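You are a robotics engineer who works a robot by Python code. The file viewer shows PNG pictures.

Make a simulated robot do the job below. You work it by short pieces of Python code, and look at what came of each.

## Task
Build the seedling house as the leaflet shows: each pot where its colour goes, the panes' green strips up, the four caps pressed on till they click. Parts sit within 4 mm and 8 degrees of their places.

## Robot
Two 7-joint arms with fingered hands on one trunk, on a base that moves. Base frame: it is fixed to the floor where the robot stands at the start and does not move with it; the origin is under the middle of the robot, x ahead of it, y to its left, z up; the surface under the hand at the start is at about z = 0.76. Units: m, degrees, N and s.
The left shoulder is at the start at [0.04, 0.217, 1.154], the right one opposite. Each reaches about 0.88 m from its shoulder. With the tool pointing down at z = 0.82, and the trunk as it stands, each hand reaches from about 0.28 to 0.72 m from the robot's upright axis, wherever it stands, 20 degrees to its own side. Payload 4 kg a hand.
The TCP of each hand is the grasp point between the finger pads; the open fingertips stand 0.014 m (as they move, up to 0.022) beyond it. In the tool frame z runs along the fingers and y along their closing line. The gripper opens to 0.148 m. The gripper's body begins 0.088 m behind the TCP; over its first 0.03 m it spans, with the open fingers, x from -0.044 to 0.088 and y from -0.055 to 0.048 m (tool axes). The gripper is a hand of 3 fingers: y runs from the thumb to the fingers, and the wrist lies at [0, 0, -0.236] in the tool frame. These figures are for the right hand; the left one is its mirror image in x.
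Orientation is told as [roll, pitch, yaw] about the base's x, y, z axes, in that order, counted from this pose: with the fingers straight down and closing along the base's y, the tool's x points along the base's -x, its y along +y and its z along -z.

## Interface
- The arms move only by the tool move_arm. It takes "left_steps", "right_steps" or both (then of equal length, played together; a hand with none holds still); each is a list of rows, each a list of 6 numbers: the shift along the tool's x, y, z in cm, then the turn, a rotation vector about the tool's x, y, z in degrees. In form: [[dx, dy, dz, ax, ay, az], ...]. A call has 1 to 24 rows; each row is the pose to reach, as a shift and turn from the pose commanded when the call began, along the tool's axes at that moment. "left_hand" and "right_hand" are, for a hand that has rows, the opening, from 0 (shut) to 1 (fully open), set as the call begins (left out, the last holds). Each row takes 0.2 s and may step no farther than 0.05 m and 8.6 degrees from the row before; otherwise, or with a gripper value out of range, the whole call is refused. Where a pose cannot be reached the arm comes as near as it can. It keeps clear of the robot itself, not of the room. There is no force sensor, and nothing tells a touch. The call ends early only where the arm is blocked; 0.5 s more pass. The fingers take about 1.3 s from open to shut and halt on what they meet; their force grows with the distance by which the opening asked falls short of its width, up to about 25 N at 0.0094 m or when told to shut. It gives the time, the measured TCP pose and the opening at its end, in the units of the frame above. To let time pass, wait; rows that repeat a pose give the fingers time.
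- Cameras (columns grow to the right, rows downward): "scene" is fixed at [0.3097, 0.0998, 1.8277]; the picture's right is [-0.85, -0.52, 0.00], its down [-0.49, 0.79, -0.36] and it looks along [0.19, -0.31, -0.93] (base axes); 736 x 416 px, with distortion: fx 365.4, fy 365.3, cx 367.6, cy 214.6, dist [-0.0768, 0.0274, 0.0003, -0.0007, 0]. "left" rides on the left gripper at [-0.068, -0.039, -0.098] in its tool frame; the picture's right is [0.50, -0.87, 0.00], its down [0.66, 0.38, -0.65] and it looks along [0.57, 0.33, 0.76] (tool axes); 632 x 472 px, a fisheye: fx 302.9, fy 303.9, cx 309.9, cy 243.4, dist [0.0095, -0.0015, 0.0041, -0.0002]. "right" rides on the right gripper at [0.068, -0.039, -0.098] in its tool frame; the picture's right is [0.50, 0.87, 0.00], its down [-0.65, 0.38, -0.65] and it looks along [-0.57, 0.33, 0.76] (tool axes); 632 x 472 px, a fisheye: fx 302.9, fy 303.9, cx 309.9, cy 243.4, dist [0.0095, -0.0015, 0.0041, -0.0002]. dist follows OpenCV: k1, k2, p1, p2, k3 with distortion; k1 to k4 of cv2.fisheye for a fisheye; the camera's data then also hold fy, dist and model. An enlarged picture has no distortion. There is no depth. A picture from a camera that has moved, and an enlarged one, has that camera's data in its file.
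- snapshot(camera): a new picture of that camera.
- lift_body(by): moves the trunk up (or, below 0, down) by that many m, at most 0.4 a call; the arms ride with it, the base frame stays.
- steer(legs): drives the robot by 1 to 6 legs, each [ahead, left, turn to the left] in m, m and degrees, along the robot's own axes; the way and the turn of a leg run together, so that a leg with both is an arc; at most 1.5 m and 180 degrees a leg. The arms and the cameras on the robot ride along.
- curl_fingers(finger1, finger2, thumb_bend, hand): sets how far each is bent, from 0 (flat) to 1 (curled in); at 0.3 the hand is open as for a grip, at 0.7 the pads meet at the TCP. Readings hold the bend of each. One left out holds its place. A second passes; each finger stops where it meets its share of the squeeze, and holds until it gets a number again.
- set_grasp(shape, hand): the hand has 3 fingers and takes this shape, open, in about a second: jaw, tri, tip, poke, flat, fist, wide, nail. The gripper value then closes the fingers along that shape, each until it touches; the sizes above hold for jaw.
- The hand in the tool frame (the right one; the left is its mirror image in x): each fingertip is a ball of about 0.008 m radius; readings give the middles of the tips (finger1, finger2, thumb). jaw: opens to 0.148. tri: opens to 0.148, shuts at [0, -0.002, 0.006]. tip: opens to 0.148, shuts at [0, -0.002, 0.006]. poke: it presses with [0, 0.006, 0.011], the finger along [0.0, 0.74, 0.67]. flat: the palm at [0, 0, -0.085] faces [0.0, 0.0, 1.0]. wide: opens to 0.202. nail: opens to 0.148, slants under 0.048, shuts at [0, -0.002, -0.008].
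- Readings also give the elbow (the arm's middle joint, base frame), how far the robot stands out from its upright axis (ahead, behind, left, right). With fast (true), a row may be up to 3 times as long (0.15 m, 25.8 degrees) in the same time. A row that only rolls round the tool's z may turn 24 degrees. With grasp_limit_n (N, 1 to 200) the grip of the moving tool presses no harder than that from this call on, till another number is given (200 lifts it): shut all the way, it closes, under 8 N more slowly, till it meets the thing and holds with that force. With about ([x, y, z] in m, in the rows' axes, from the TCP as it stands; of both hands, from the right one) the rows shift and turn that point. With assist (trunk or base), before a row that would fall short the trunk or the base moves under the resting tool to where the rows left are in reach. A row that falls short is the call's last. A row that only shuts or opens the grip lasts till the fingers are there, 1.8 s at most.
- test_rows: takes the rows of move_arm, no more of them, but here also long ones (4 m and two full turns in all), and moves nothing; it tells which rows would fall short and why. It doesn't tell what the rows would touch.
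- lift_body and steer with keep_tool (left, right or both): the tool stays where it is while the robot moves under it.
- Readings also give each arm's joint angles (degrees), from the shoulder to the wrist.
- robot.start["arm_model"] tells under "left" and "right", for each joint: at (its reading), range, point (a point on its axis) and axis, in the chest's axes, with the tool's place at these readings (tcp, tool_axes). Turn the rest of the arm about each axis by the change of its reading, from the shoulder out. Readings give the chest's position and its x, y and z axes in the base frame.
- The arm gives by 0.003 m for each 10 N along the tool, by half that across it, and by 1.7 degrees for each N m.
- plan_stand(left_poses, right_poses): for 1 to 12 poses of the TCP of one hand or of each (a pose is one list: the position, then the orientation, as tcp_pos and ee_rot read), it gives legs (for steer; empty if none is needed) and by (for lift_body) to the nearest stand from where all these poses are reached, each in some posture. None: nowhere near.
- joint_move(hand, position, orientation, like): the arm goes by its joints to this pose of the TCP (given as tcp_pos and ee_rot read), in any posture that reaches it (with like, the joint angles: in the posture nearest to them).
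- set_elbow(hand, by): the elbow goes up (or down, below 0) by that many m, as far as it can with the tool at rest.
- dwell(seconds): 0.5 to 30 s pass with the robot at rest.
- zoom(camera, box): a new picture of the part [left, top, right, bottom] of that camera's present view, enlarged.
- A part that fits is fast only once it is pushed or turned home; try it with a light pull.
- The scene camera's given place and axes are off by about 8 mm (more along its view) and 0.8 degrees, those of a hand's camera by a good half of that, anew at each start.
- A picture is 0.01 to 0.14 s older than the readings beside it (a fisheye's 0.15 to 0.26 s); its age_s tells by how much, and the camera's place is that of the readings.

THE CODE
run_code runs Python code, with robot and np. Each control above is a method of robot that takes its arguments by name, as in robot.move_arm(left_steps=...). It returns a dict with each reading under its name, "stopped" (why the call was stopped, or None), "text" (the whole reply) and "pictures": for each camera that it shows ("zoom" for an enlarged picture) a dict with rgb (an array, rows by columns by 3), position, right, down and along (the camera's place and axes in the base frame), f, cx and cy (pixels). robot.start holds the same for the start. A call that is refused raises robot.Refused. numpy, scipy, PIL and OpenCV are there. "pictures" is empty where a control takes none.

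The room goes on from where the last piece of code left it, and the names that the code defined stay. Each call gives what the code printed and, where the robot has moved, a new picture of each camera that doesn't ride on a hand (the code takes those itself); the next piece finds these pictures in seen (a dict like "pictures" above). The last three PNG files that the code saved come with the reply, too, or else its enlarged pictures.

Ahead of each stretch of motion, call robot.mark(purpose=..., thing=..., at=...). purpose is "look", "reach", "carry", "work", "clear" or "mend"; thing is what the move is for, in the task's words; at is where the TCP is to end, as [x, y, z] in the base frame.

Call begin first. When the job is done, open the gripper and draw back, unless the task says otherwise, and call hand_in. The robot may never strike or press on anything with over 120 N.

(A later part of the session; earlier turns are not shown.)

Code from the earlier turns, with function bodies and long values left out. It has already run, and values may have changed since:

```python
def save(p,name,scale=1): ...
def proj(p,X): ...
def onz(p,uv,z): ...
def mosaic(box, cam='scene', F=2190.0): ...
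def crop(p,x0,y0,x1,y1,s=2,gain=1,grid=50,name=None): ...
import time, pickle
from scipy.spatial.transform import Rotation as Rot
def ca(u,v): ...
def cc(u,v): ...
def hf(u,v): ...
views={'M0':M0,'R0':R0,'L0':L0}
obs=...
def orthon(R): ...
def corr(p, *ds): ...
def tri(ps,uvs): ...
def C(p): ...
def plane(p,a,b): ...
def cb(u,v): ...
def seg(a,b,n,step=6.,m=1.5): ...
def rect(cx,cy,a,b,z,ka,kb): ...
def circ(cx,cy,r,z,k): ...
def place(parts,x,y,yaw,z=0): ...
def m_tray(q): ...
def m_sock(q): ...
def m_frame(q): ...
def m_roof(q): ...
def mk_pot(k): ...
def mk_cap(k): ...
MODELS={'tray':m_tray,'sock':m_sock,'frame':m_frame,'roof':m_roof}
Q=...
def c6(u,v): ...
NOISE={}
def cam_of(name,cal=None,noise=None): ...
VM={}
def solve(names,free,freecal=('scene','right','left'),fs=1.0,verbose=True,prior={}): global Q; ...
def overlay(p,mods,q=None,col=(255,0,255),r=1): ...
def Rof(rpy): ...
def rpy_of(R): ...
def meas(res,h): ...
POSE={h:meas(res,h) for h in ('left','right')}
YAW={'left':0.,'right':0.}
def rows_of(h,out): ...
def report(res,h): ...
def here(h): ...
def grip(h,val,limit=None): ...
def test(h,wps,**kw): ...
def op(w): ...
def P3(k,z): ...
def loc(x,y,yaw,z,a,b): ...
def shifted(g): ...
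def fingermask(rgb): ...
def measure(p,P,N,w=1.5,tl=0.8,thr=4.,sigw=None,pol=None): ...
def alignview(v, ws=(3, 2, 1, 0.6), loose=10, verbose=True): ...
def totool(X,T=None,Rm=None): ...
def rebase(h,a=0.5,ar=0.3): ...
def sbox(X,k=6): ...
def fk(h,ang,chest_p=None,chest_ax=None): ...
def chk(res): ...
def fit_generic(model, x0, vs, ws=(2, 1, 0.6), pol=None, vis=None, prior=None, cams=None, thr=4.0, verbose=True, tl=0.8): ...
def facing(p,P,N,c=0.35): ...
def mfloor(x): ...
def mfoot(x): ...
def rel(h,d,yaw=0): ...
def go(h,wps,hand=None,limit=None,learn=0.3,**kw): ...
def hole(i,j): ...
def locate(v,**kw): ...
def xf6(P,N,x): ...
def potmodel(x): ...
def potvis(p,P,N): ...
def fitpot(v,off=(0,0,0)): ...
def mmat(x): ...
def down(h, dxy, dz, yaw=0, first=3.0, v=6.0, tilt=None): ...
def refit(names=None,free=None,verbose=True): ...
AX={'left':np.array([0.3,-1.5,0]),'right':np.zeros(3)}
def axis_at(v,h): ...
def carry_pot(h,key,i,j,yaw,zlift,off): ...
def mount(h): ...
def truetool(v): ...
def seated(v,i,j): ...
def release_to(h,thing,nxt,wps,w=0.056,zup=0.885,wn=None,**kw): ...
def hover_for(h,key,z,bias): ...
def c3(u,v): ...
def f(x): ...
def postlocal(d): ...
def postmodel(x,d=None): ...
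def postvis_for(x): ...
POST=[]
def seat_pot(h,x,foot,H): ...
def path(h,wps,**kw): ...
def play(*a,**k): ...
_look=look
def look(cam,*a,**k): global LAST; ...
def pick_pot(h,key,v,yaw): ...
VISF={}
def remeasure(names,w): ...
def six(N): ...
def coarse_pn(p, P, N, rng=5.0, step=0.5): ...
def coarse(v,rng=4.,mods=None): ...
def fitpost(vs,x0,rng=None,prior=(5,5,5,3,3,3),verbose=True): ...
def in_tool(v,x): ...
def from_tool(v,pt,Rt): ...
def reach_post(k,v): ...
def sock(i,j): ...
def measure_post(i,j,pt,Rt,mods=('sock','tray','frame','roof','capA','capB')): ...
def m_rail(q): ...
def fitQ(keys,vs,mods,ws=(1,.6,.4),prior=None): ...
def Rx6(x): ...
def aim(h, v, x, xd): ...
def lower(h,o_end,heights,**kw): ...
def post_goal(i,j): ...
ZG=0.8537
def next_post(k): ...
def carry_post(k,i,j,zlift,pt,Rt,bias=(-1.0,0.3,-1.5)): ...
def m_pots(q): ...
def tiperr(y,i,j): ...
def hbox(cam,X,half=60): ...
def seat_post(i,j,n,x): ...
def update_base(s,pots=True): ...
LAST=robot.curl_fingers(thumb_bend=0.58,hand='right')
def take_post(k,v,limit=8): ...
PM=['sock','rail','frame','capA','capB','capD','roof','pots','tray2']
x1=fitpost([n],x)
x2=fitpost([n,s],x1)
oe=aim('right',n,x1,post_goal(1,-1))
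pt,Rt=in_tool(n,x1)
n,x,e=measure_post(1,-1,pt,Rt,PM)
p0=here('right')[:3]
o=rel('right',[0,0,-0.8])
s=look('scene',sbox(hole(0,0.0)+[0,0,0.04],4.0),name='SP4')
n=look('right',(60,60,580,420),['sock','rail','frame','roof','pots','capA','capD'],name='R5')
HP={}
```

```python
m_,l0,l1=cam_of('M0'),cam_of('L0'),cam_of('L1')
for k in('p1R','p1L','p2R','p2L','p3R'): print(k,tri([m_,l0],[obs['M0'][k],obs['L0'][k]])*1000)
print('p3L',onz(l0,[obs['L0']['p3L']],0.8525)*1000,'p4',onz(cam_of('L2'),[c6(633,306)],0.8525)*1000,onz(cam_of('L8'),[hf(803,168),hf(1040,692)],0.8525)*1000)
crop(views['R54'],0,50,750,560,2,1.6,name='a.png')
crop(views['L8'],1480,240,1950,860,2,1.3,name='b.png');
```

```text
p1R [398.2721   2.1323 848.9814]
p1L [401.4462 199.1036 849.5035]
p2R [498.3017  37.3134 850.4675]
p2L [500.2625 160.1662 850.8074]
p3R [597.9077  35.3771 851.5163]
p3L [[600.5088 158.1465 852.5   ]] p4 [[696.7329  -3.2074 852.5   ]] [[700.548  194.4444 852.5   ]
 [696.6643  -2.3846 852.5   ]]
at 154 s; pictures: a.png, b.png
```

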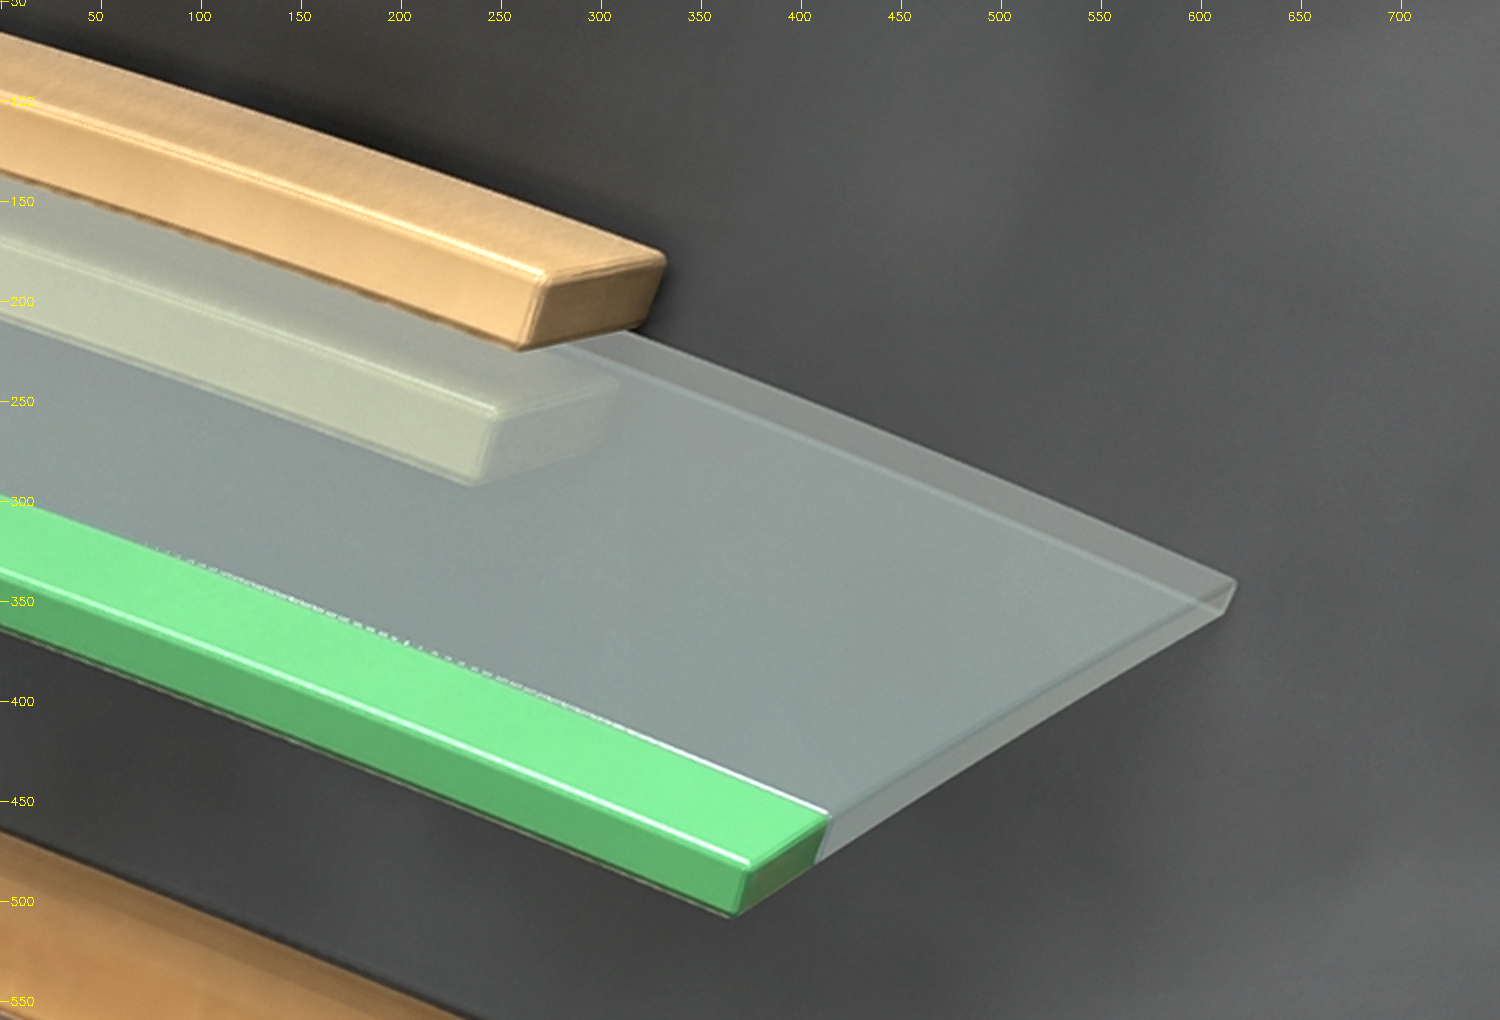

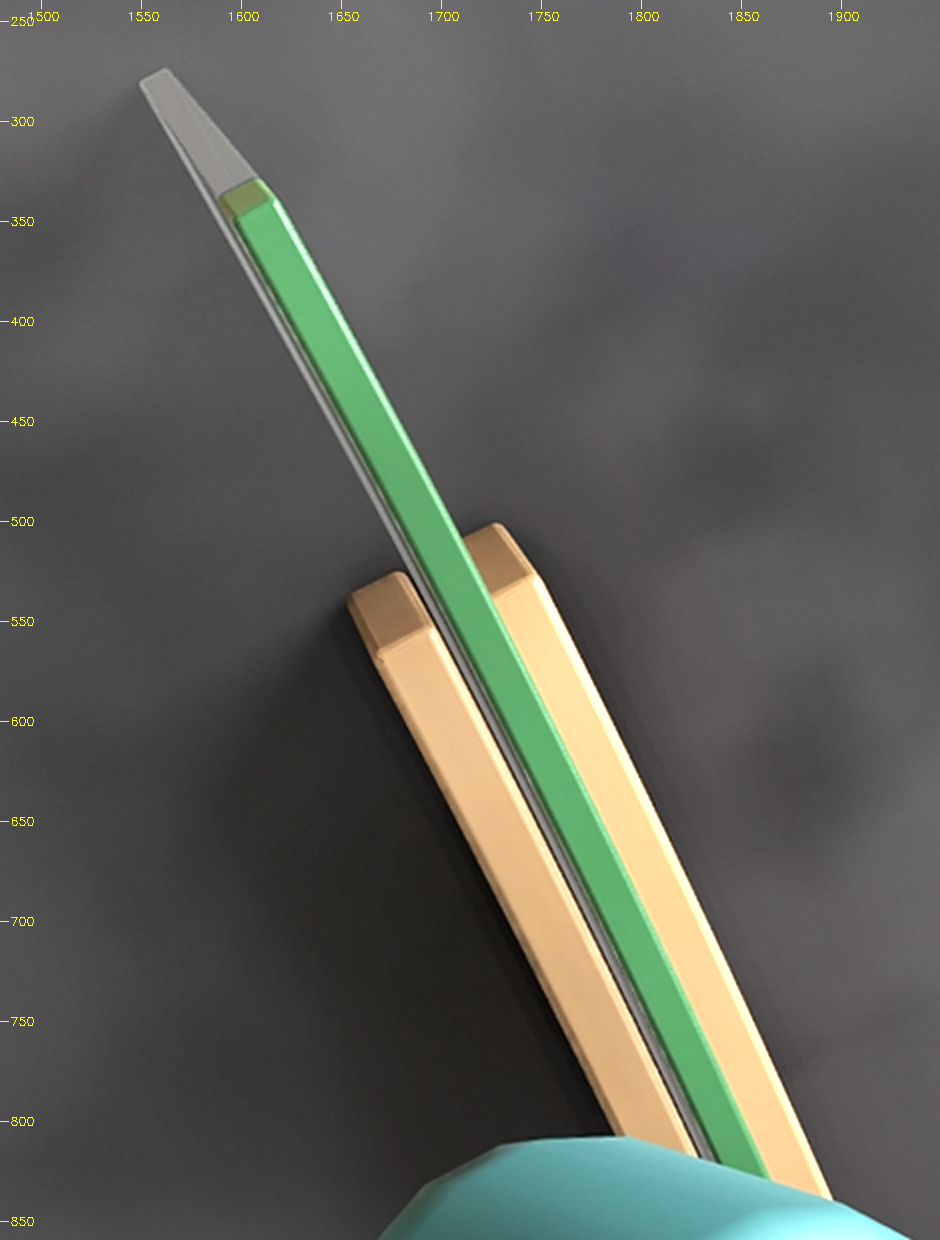

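```python
def panelocal(d):
    Lh,t,Hh,hs=d;P=[];N=[];F=[];K=[];ex,ey,ez=np.eye(3)
    for sx in(1,-1):
        for u in np.linspace(-.96,.96,24):
            P.append([sx*t,u*Lh,0]);N.append(np.r_[sx*ex,ey]);F.append(np.r_[sx*ex,ez]);K.append(0)
            P.append([sx*t,u*Lh,-Hh]);N.append(np.r_[-ez,ey]);F.append(np.r_[sx*ex,-ez]);K.append(1)
            P.append([sx*t,u*Lh,-hs]);N.append(np.r_[-ez,ey]);F.append(np.r_[sx*ex,sx*ex]);K.append(2)
        for sy in(1,-1):
            for u in np.r_[.03,.06,.09,np.linspace(.16,.96,13)]:
                P.append([sx*t,sy*Lh,-u*Hh]);N.append(np.r_[sy*ey,ez]);F.append(np.r_[sx*ex,sy*ey]);K.append(1)
    for sy in(1,-1):
        for u in(-.3,.3):
            P.append([u*t,sy*Lh,0]);N.append(np.r_[sy*ey,0.5*ex]);F.append(np.r_[sy*ey,ez]);K.append(0)
            P.append([u*t,sy*Lh,-Hh]);N.append(np.r_[sy*ey,0.5*ex]);F.append(np.r_[sy*ey,-ez]);K.append(1)
    return np.array(P,float),np.array(N),np.array(F),np.array(K)
DL=np.array([98.6,1.5,86.,10.]);DS=np.array([61.6,1.5,86.,10.])
def panemodel(x,d):
    P,N,F,K=panelocal(d); return xf6(P,N,np.array(x[:6]))
def panevis_for(x,d):
    R=Rx6(x);_,_,F,K=panelocal(d)
    def vis(p,P,N):
        v=np.array(p['position'])-P;v/=np.linalg.norm(v,axis=1)[:,None]
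        a=(F[:,:3]@R.T*v).sum(1);b=(F[:,3:]@R.T*v).sum(1)
        return np.where(K==2,a>0.12,(a>0)!=(b>0))
    return vis
def fitpane(vs,x0,d,rng=None,prior=(5,5,5,3,3,3),ws=(1.5,1,.6,.4),verbose=True):
    ps=[cam_of(v) for v in vs]; x0=np.array(x0,float); Pl,Nl=panelocal(d)[:2]
    if rng:
        P,N=xf6(Pl,Nl,x0); ii=panevis_for(x0,d)(ps[0],P,N); x0[:3]+=coarse_pn(ps[0],P[ii],N[ii],rng)
    return fit_generic(lambda x:xf6(Pl,Nl,x),x0,ps,ws=ws,vis=panevis_for(x0,d),thr=1.5,prior=prior,verbose=verbose)
init=[([399.8,100.6,851.5,0,0,-0.95],DL),([499.3,98.7,851.5,0,0,-0.95],DS),([599.1,96.8,851.5,0,0,-1.0],DS),([698.6,95.8,851.5,0,0,-1.05],DL)]
vs=['M0','L0','L1','L8','L6','R54','R46','R0']; PANE=[];PDIM=[]
for x0,d in init:
    y=fit_generic(lambda x:panemodel(x[:6],x[6:]),np.r_[x0,d],[cam_of(v) for v in vs],ws=(2.5,1.5,1,.6,.4),vis=panevis_for(np.array(x0),d),thr=1.5)
    PANE.append(y[:6]);PDIM.append(y[6:])
def panepts(v,x,d):
    P,N=panemodel(x,d); return P[panevis_for(x,d)(cam_of(v),P,N)]
save(overlay(cam_of('L0'),[panepts('L0',x,d) for x,d in zip(PANE,PDIM)],r=2)[0:1200,850:2300],'a.png')
```

```text
fit [399.94 100.53 849.12   0.05   0.29  -1.07  98.63   1.44  83.71   6.86] sd [0.06 0.04 0.11 0.03 0.06 0.02 0.03 0.04 0.18 0.13] n [84, 108, 108, 67, 32, 17, 29] med 0.56 inl 0.80
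fit [499.22  98.85 851.5   -0.03  -0.06  -1.05  61.8    1.48  86.66   9.29] sd [0.03 0.04 0.08 0.04 0.03 0.02 0.03 0.03 0.18 0.13] n [108, 108, 108, 62, 21, 30, 79] med 0.45 inl 0.88
fit [598.94  97.18 851.81  -0.01   0.26  -1.03  62.07   1.31  86.51   9.92] sd [0.02 0.07 0.08 0.06 0.03 0.02 0.06 0.02 0.15 0.14] n [103, 84, 108, 49, 14, 107] med 0.55 inl 0.85
fit [698.37  95.17 851.79   0.07   0.08  -1.04  98.34   1.42  86.69   9.49] sd [0.03 0.06 0.07 0.05 0.03 0.01 0.06 0.02 0.15 0.1 ] n [75, 43, 43, 65, 35, 107] med 0.67 inl 0.78
at 154 s; pictures: a.png
```

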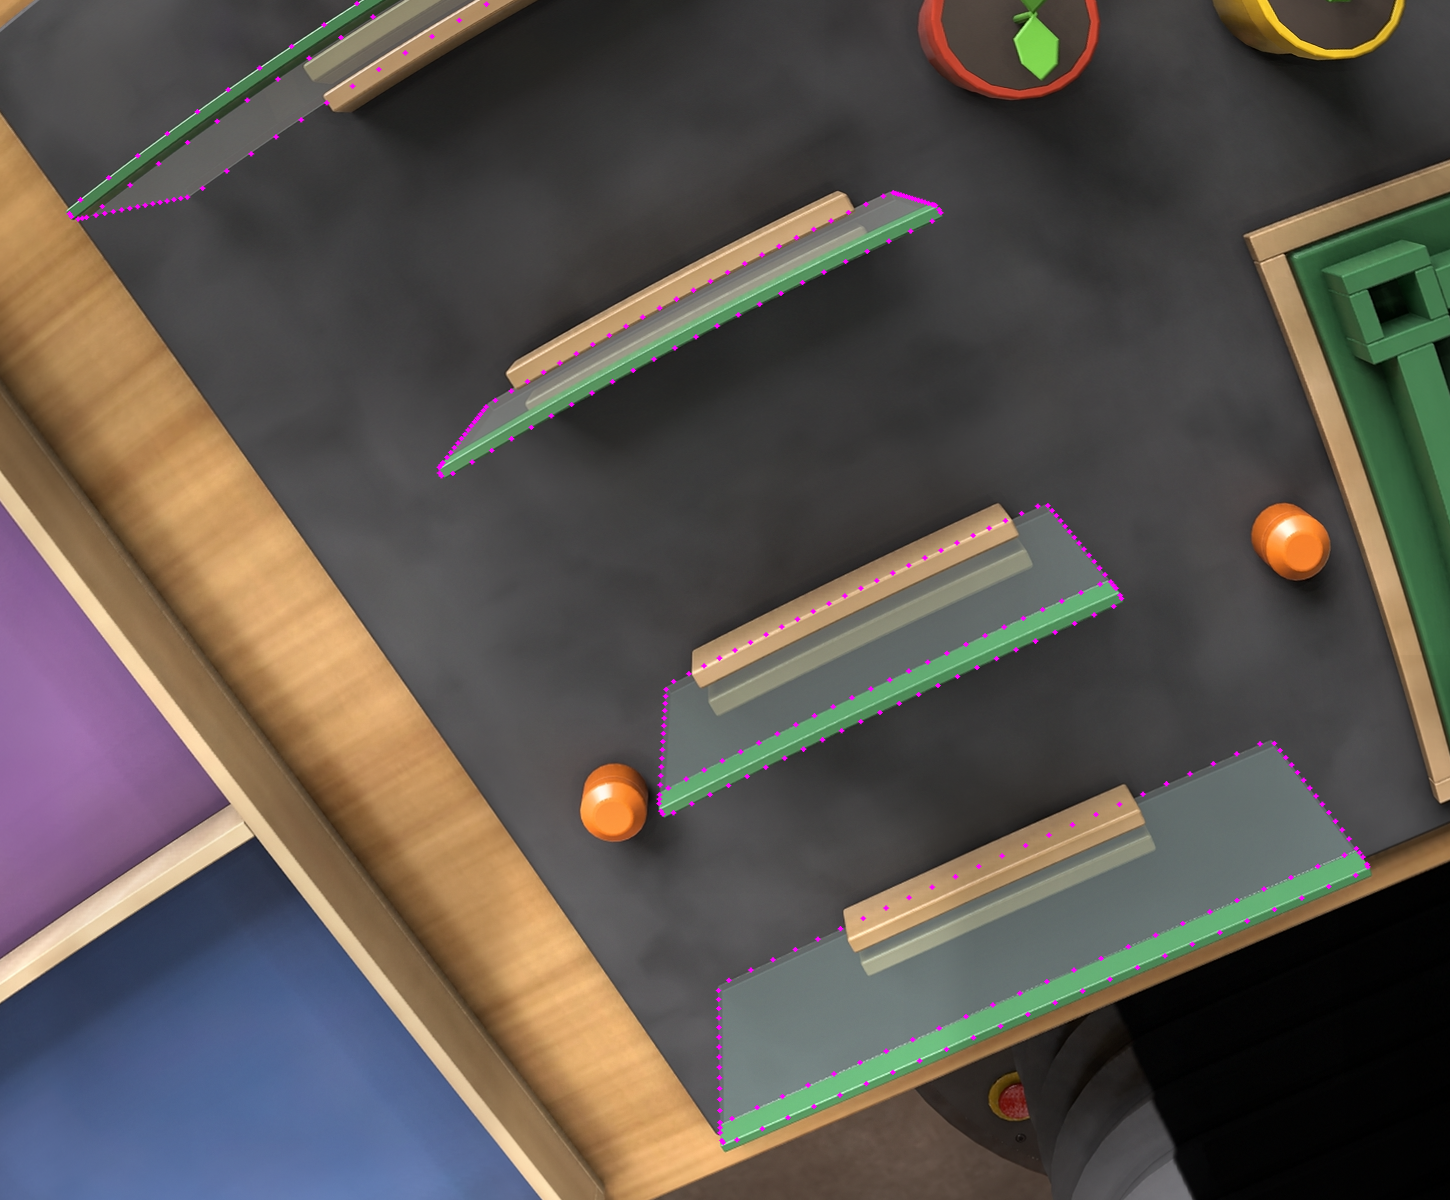

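```python
DL=np.array([98.5,1.48,86.6,9.6]);DS=np.array([61.8,1.48,86.6,9.6]); PDIM=[DL,DS,DS,DL]
PANE=[fitpane(vs,np.r_[x[:2],851.7,0,0,-1.05],d,prior=(2,2,.1,.3,.5,.3),ws=(.8,.6,.4)) for x,d in zip(PANE,PDIM)]
for k,ij in enumerate(HP):
    MODELS['hp%d'%k]=(lambda ij:(lambda q:postmodel(HP[ij])))(ij); VISF['hp%d'%k]=(lambda ij:(lambda p,P,N:postvis_for(HP[ij])(p,P,N)))(ij)
HM=['hp0','hp1','hp2','hp3','rail','frame','pots','capA','capB','capD','roof']
YP=-2.3
def pane_cmd(k,v):
    # commanded left pose that puts pane k in the grip, from a located view
    T,R=truetool(v); Rg=Rof([0,0,PANE[k][5]+90]); Tg=PANE[k][:3]-[0,0,6]-Rg@(AX['left']+[0,YP,0])
    o=np.r_[views[v]['cmd'][0]+Tg/1000-T,rpy_of(Rg@R.T@views[v]['cmd'][1])]; return o
views['L8']['cmd']=POSE['left']
o=pane_cmd(3,'L8'); print(o); o1=o.copy(); o1[2]+=0.05
robot.mark(purpose='reach',thing='long pane',at=[float(a) for a in o[:3]])
go('left',[(o1[:3],o[3:]),(o[:3],o[3:])],hand=op(0.044),blend=0.02,vend=0.008,vstart=0.012,learn=0)
def check_pane(k,x0=None,rng=5):
    n=_look('left',(100,0,520,360),name='tmp'); x=fitpane(['tmp'],PANE[k] if x0 is None else x0,PDIM[k],rng=rng)
    save(overlay(cam_of('tmp'),[panepts('tmp',x,PDIM[k])],r=3),'c.png',0.55)
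    pt,Rt=in_tool('tmp',x); print('pane in tool',(pt-AX['left']).round(2),'world rot',x[3:].round(2)); return x,pt,Rt
x,pt,Rt=check_pane(3)
```

```text
fit [399.79 100.6  851.81  -0.01   0.21  -1.05] sd [0.04 0.03 0.04 0.03 0.04 0.02] n [84, 108, 108, 68, 37, 17, 28] med 0.62 inl 0.85
fit [499.19  98.84 851.58  -0.02  -0.08  -1.04] sd [0.02 0.03 0.04 0.04 0.03 0.02] n [108, 108, 108, 62, 21, 30, 78] med 0.48 inl 0.88
fit [598.92  97.06 851.7   -0.06   0.34  -1.06] sd [0.03 0.06 0.04 0.06 0.04 0.03] n [102, 84, 108, 50, 15, 108] med 0.80 inl 0.85
fit [698.37  95.18 851.88   0.12   0.06  -1.02] sd [0.03 0.09 0.06 0.05 0.03 0.02] n [71, 43, 43, 65, 34, 107] med 0.79 inl 0.80
[ 0.6934  0.0945  0.8491  0.1867 -0.1517 89.0724]
left t=156.4 tcp [0.6952 0.094  0.8492] [0.1, -0.2, 88.9] err mm [ 1.8 -0.5  0.1] deg [ 0.05 -0.09 -0.17] w 0.0426 stopped: None
fit [699.33  92.18 852.46  -0.07  -0.07  -1.08] sd [0.08 0.3  0.27 0.2  0.05 0.05] n [87] med 0.47 inl 0.91
pane in tool [ 2.45 -2.36 -2.9 ] world rot [-0.07 -0.07 -1.08]
at 156 s; pictures: scene, c.png
```

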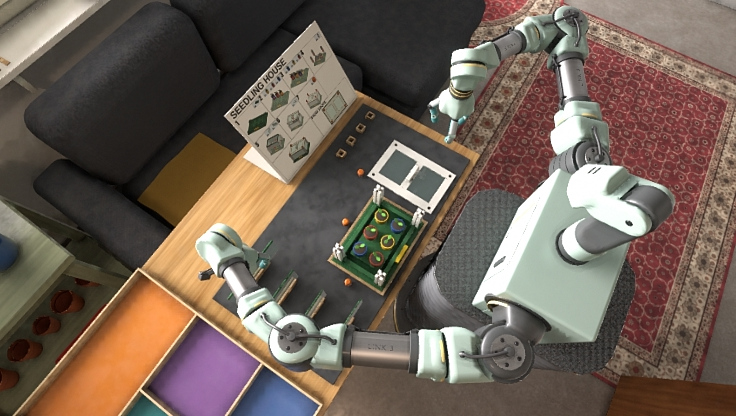

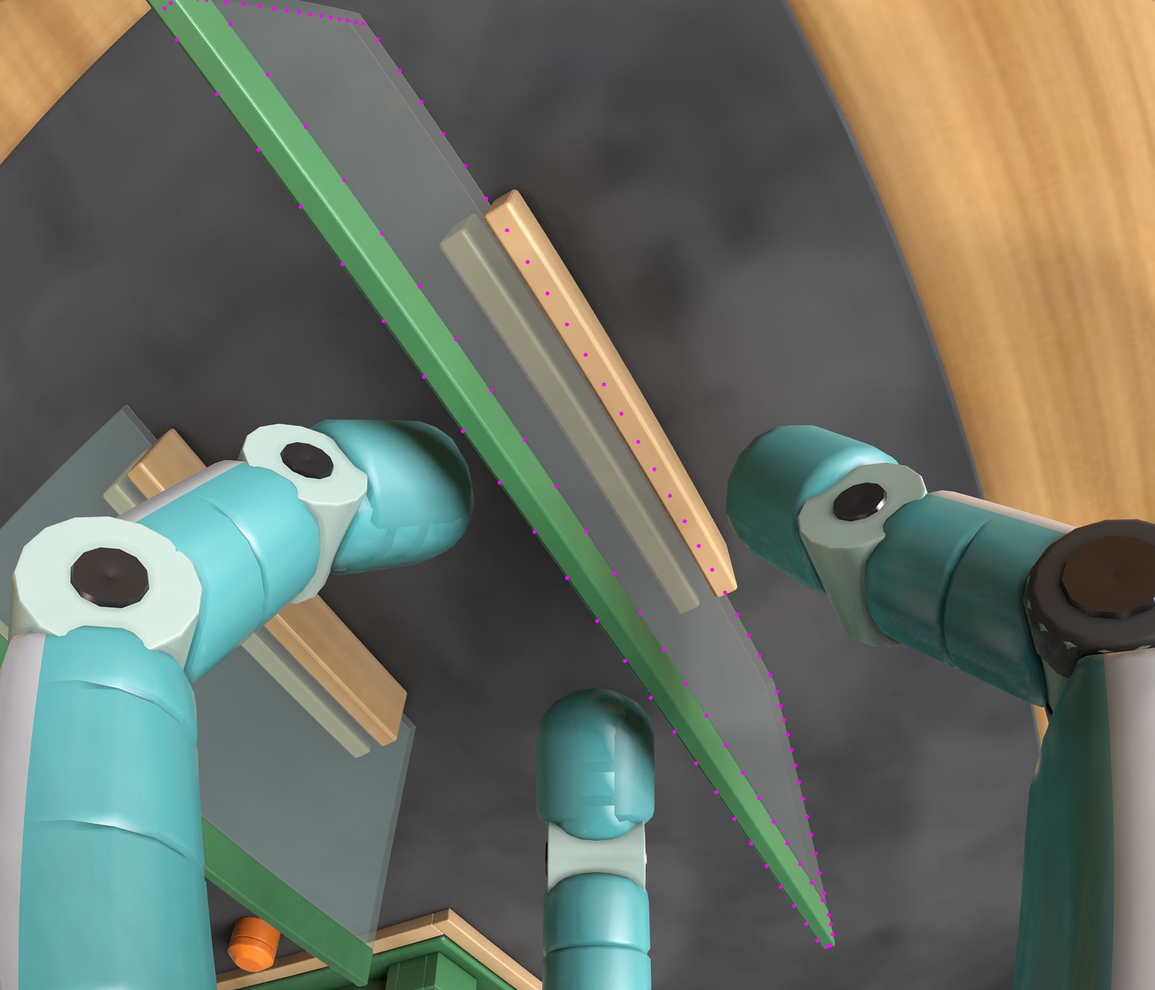

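```python
play('left',np.array([here('left')]*3),hand=0.0,limit=8); print(LAST['left_fingertips'],LAST['left_bend'])
x,pt,Rt=check_pane(3,x+[0,1.5,2,0,0,0],rng=3)
```

```text
left t=158.6 tcp [0.6947 0.094  0.8488] [0.1, -0.2, 88.9] err mm [ 1.3 -0.5 -0.3] deg [ 0.05 -0.09 -0.17] w 0.0009 stopped: None
[[-0.0059, 0.0045, 0.0061], [0.0057, 0.0048, 0.0061], [0.0001, -0.0099, 0.0059]] [0.7, 0.7, 0.7]
fit [699.21  92.07 852.18  -0.07  -0.29  -1.13] sd [0.07 0.34 0.23 0.22 0.05 0.05] n [76] med 0.36 inl 0.96
pane in tool [ 2.55 -2.77 -3.01] world rot [-0.07 -0.29 -1.13]
at 159 s; pictures: scene, c.png
```

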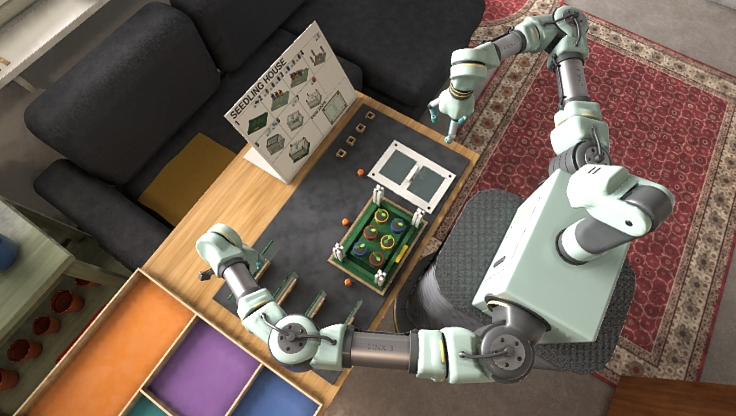

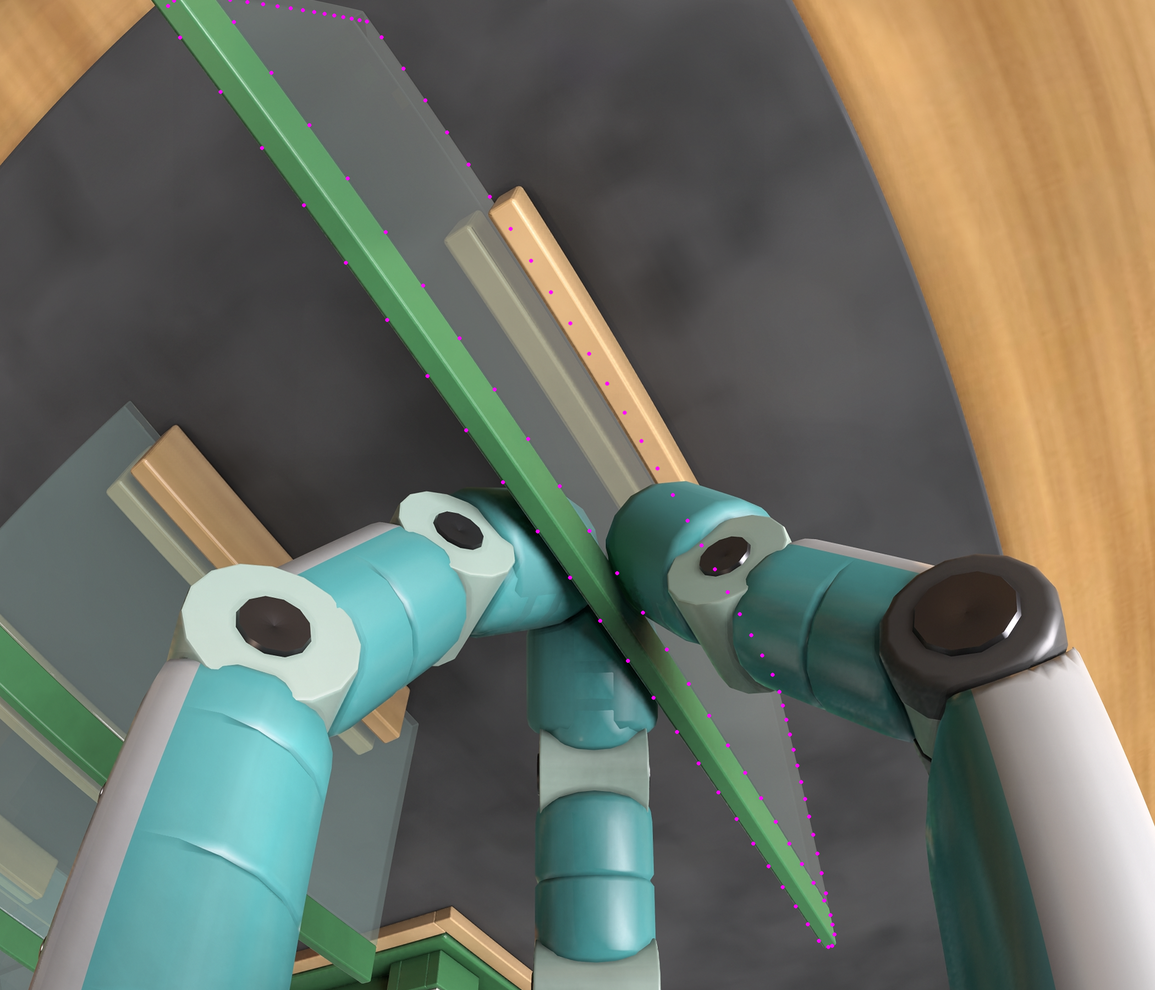

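```python
SIDES={'back':((1,1),(1,-1)),'front':((-1,1),(-1,-1)),'left':((1,1),(-1,1)),'right':((1,-1),(-1,-1))}
def pane_goal(side,yaw_ref):
    a,b=[HP[ij][:3] for ij in SIDES[side]]; d=a-b; yaw=np.degrees(np.arctan2(d[1],d[0]))-90
    yaw+=180*np.round((yaw_ref-yaw)/180); return np.r_[(a+b)[:2]/2,Q['rlz']+86.6,0,0,yaw]
def ends(x,d,side):
    # pane's lower corners against the grooves, in the goal's axes: across, along, height over post top
    g=pane_goal(side,x[5]);Rg=Rx6(g);out=[]
    for s_ in(1,-1):
        c=x[:3]+Rx6(x)@[0,s_*d[0],-d[2]]; e=Rg.T@(c-g[:3])-[0,s_*d[0],0]; out.append([e[0],e[1],c[2]-876.8])
    return np.array(out).round(2)
def measure_pane(k,side,pt,Rt,extra=True,rng=3):
    d=PDIM[k]
    n=look('left',(60,0,560,420),HM); locate(n); views[n]['cmd']=POSE['left']
    x=fitpane([n],from_tool(n,pt,Rt),d,rng=rng); print('hand only',ends(x,d,side).tolist())
    save(overlay(cam_of(n),[panepts(n,x,d)],r=2),'a.png',0.6)
    return n,x
def carry_pane(k,side,pt,Rt,dyaw=0,bias=(0,0,0)):
    o=here('left'); g=pane_goal(side,PANE[k][5]+dyaw); x0=PANE[k]
    D=Rot.from_euler('z',g[5]-x0[5],degrees=True).as_matrix()
    offs=POSE['left'][1]@pt   # pane top from the TCP
    t=o[:3]+(g[:3]+[0,0,108.5]-D@offs-(x0[:3]-offs)+bias)/1000; ori=o[3:]+[0,0,g[5]-x0[5]]
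    robot.mark(purpose='carry',thing='long pane' if k in(0,3) else 'short pane',at=[float(t[0]),float(t[1]),float(t[2]-0.108)])
    go('left',[([o[0],o[1],t[2]+0.012],o[3:]),([t[0],t[1],t[2]+0.012],ori),(t,ori)],blend=[0.045,0.02],vend=0.007,vstart=0.008,learn=0)
    return measure_pane(k,side,pt,Rt)
pt[0]=0.25
n,x=carry_pane(3,'back',pt,Rt)
s=look('scene',sbox([0.517,-0.18,0.92],3.6)); save(overlay(cam_of(s),[panepts(s,x,DL)]),'b.png',2)
```

```text
left t=162.4 tcp [ 0.5113 -0.1815  0.9827] [0.2, -0.2, 88.9] err mm [-1.2 -1.2  1.3] deg [0.05 0.01 0.02] w 0.001 stopped: None
L81 offset [-0.92 -2.27  1.71  0.01 -0.19 -0.06] n 666 med 0.57 inl 0.83
  true - read (world mm) [-0.48  0.99 -2.78]
fit [ 517.79 -183.15  987.48    1.68    1.09   -1.48] sd [0.08 0.56 0.22 0.26 0.05 0.07] n [78] med 0.64 inl 0.76
hand only [[-0.72, -0.97, 27.02], [-1.72, -0.88, 21.24]]
at 163 s; pictures: scene, a.png, b.png
```

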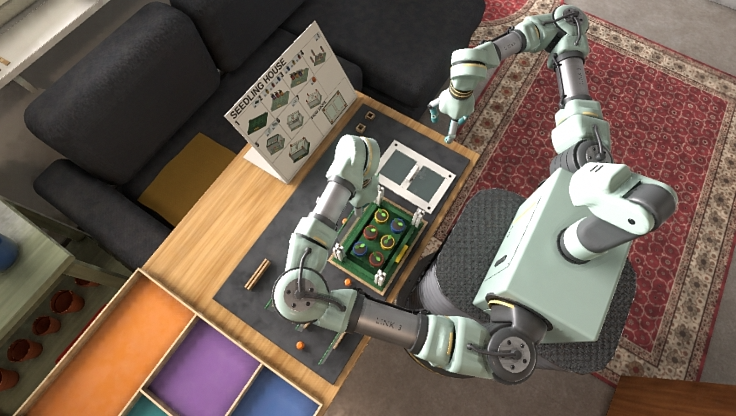

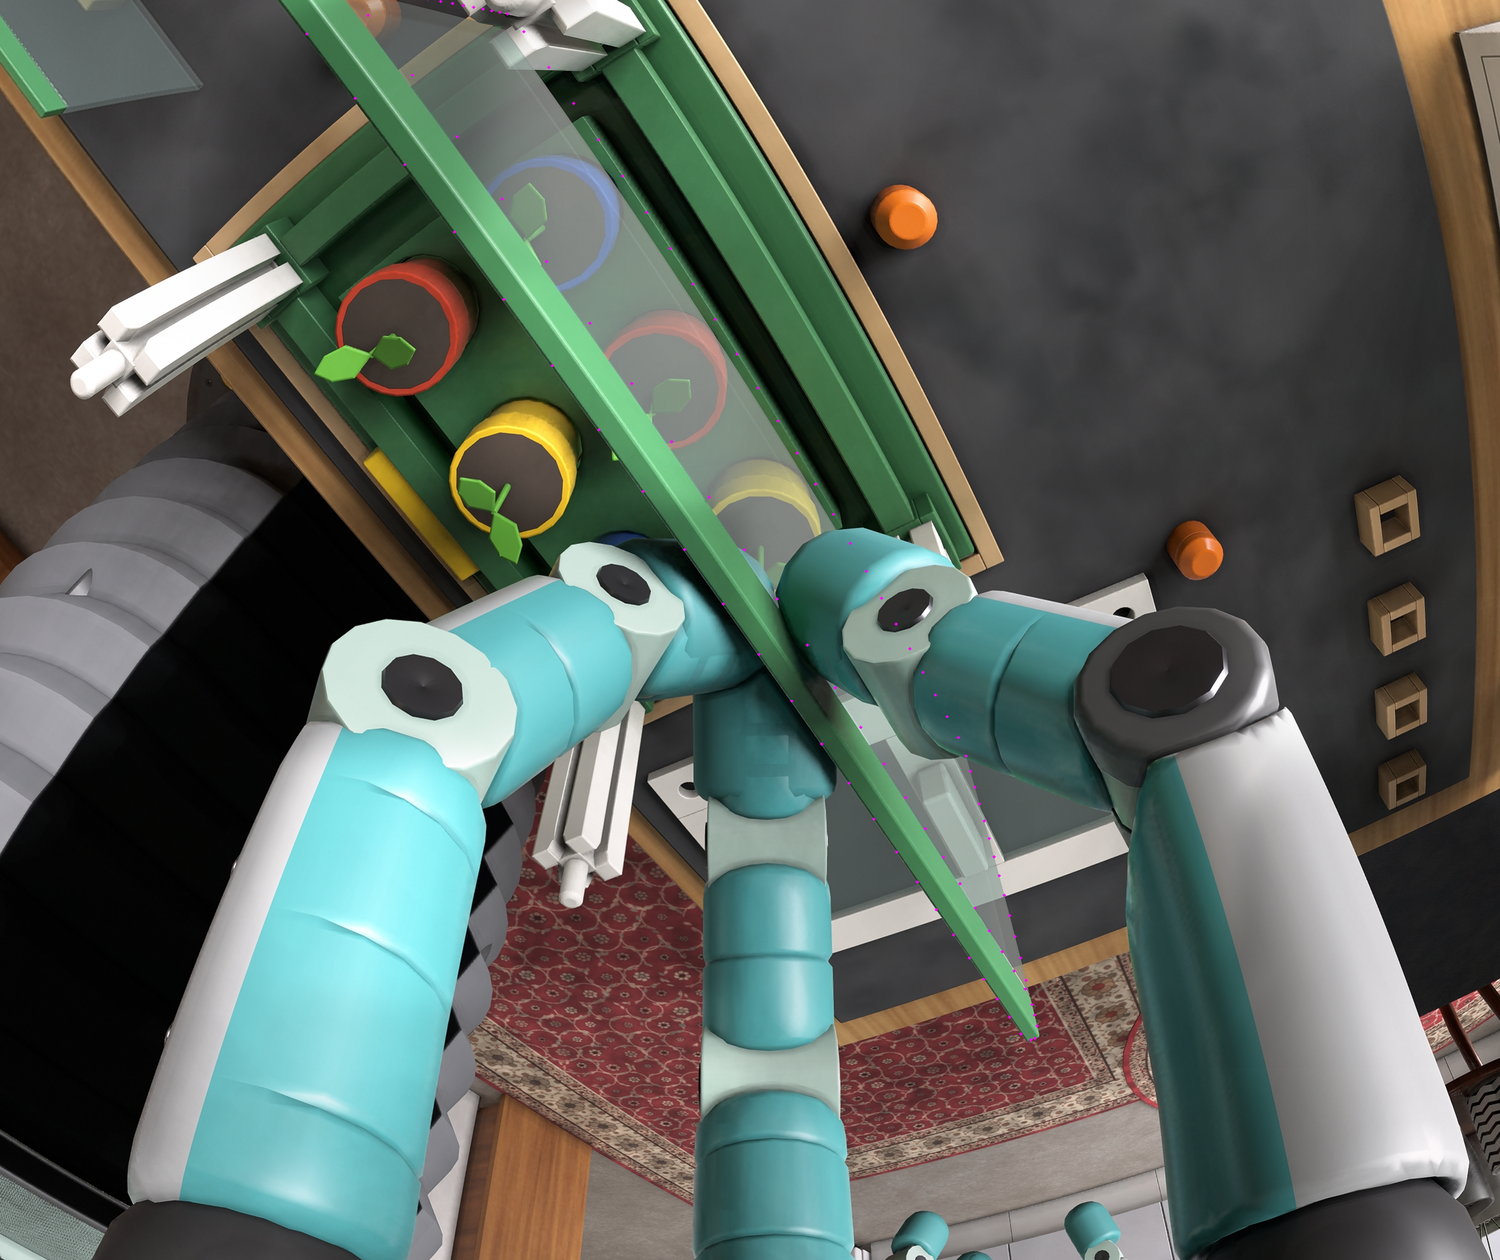

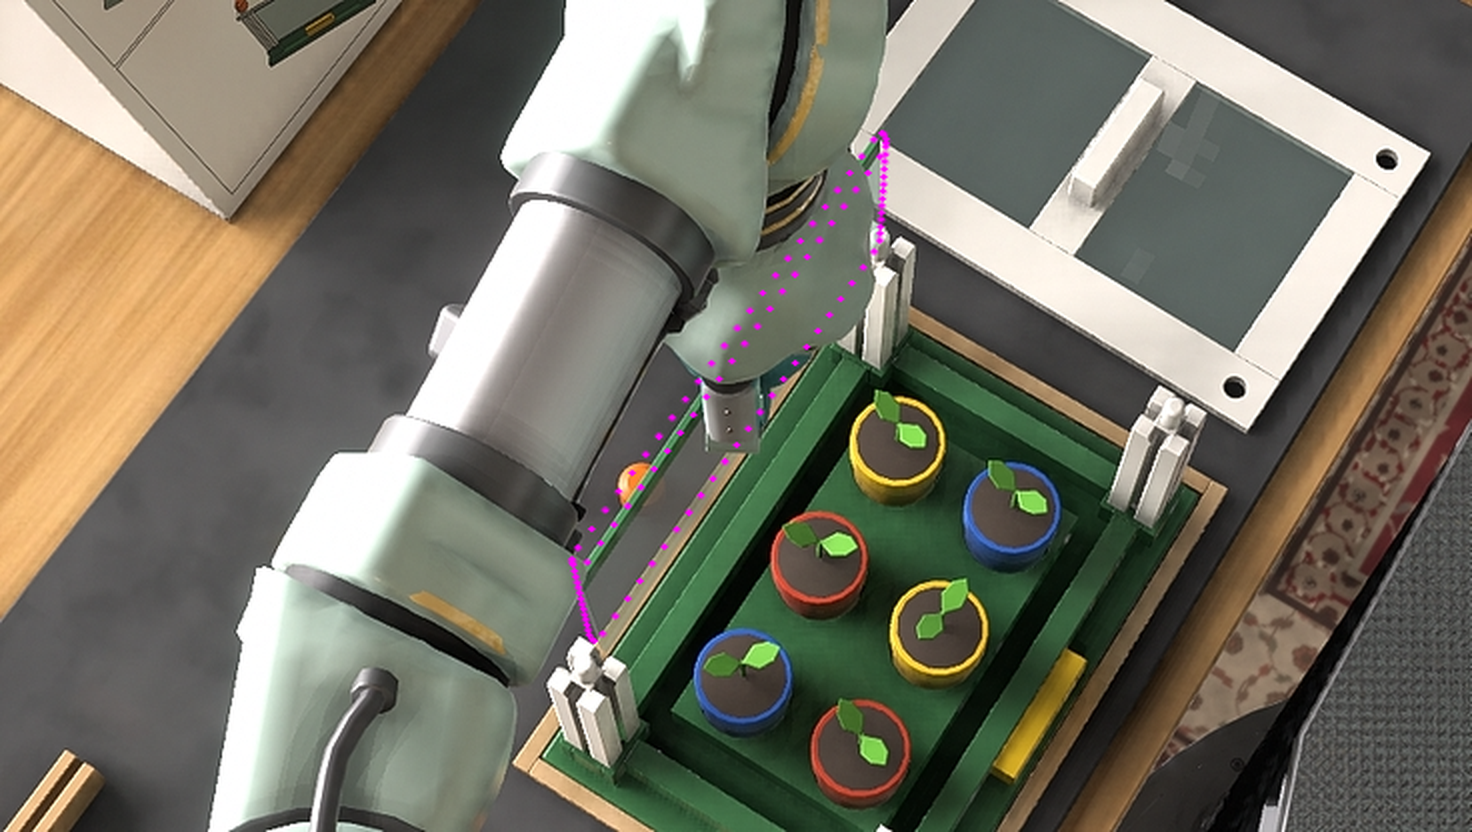

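```python
def pane_score(vs,x,d):
    tot=0
    for v in vs:
        p=cam_of(v);P,N=panemodel(x,d);ii=np.where(panevis_for(x,d)(p,P,N))[0]
        o=measure(p,P[ii],N[ii],0.4,thr=1.5)
        if o is None: continue
        r=((proj(p,P[ii][o[:,0].astype(int)])-o[:,1:3])*o[:,3:5]).sum(1)/np.hypot(0.5,0.12*o[:,5]); tot+=np.exp(-0.5*(r/1.2)**2).sum()
    return tot
def fitpane_multi(vs,x0,d,n=24,spread=(1.0,2.0,1.5,.5,.8,.4),seed=0):
    rg=np.random.default_rng(seed);res=[]
    ax=Rot.from_euler('z',x0[5],degrees=True).as_matrix()
    for i in range(n):
        e=rg.normal(size=6)*spread*(i>0); xs=np.array(x0)+np.r_[ax@e[:3],e[3:]]
        try: y=fitpane(vs,xs,d,ws=(1.5,.8,.4),verbose=False)
        except Exception as ex: continue
        res.append((pane_score(vs,y,d),y))
    res.sort(key=lambda a:-a[0])
    for sc,y in res[:4]: print('%.1f'%sc,y.round(2))
    return res[0][1]
s=look('scene',sbox([0.517,-0.10,0.93],6)); s2=look('scene',sbox([0.517,-0.27,0.93],6))
nr=look('right',(100,260,330,472),name='tmpR'); NOISE[nr]=NOISE['R5'].copy()
t=time.time(); x=fitpane_multi([n,s,s2],from_tool(n,pt,Rt),DL); print(time.time()-t,ends(x,DL,'back').tolist(),in_tool(n,x)[0])
save(overlay(cam_of(n),[panepts(n,x,DL)],r=2)[0:1800,300:1900],'a.png',0.8)
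save(np.vstack([overlay(cam_of(v),[panepts(v,x,DL)]) for v in(s,s2)]),'b.png',1.6)
save(overlay(cam_of(nr),[panepts(nr,x,DL)]),'c.png')
```

```text
122.9 [ 516.45 -179.5   983.8    -1.09    1.52   -0.4 ]
107.6 [ 516.42 -179.46  983.42   -1.26    1.26   -0.45]
100.8 [ 514.95 -177.54  979.33   -1.36    1.11   -0.45]
91.1 [ 516.39 -179.89  983.62   -1.59    0.34   -0.43]
15.752667427062988 [[-4.75, -1.56, 18.58], [-1.84, -1.5, 22.32]] [ 0.3054 -4.6078 -3.8264]
at 163 s; pictures: a.png, b.png, c.png
```

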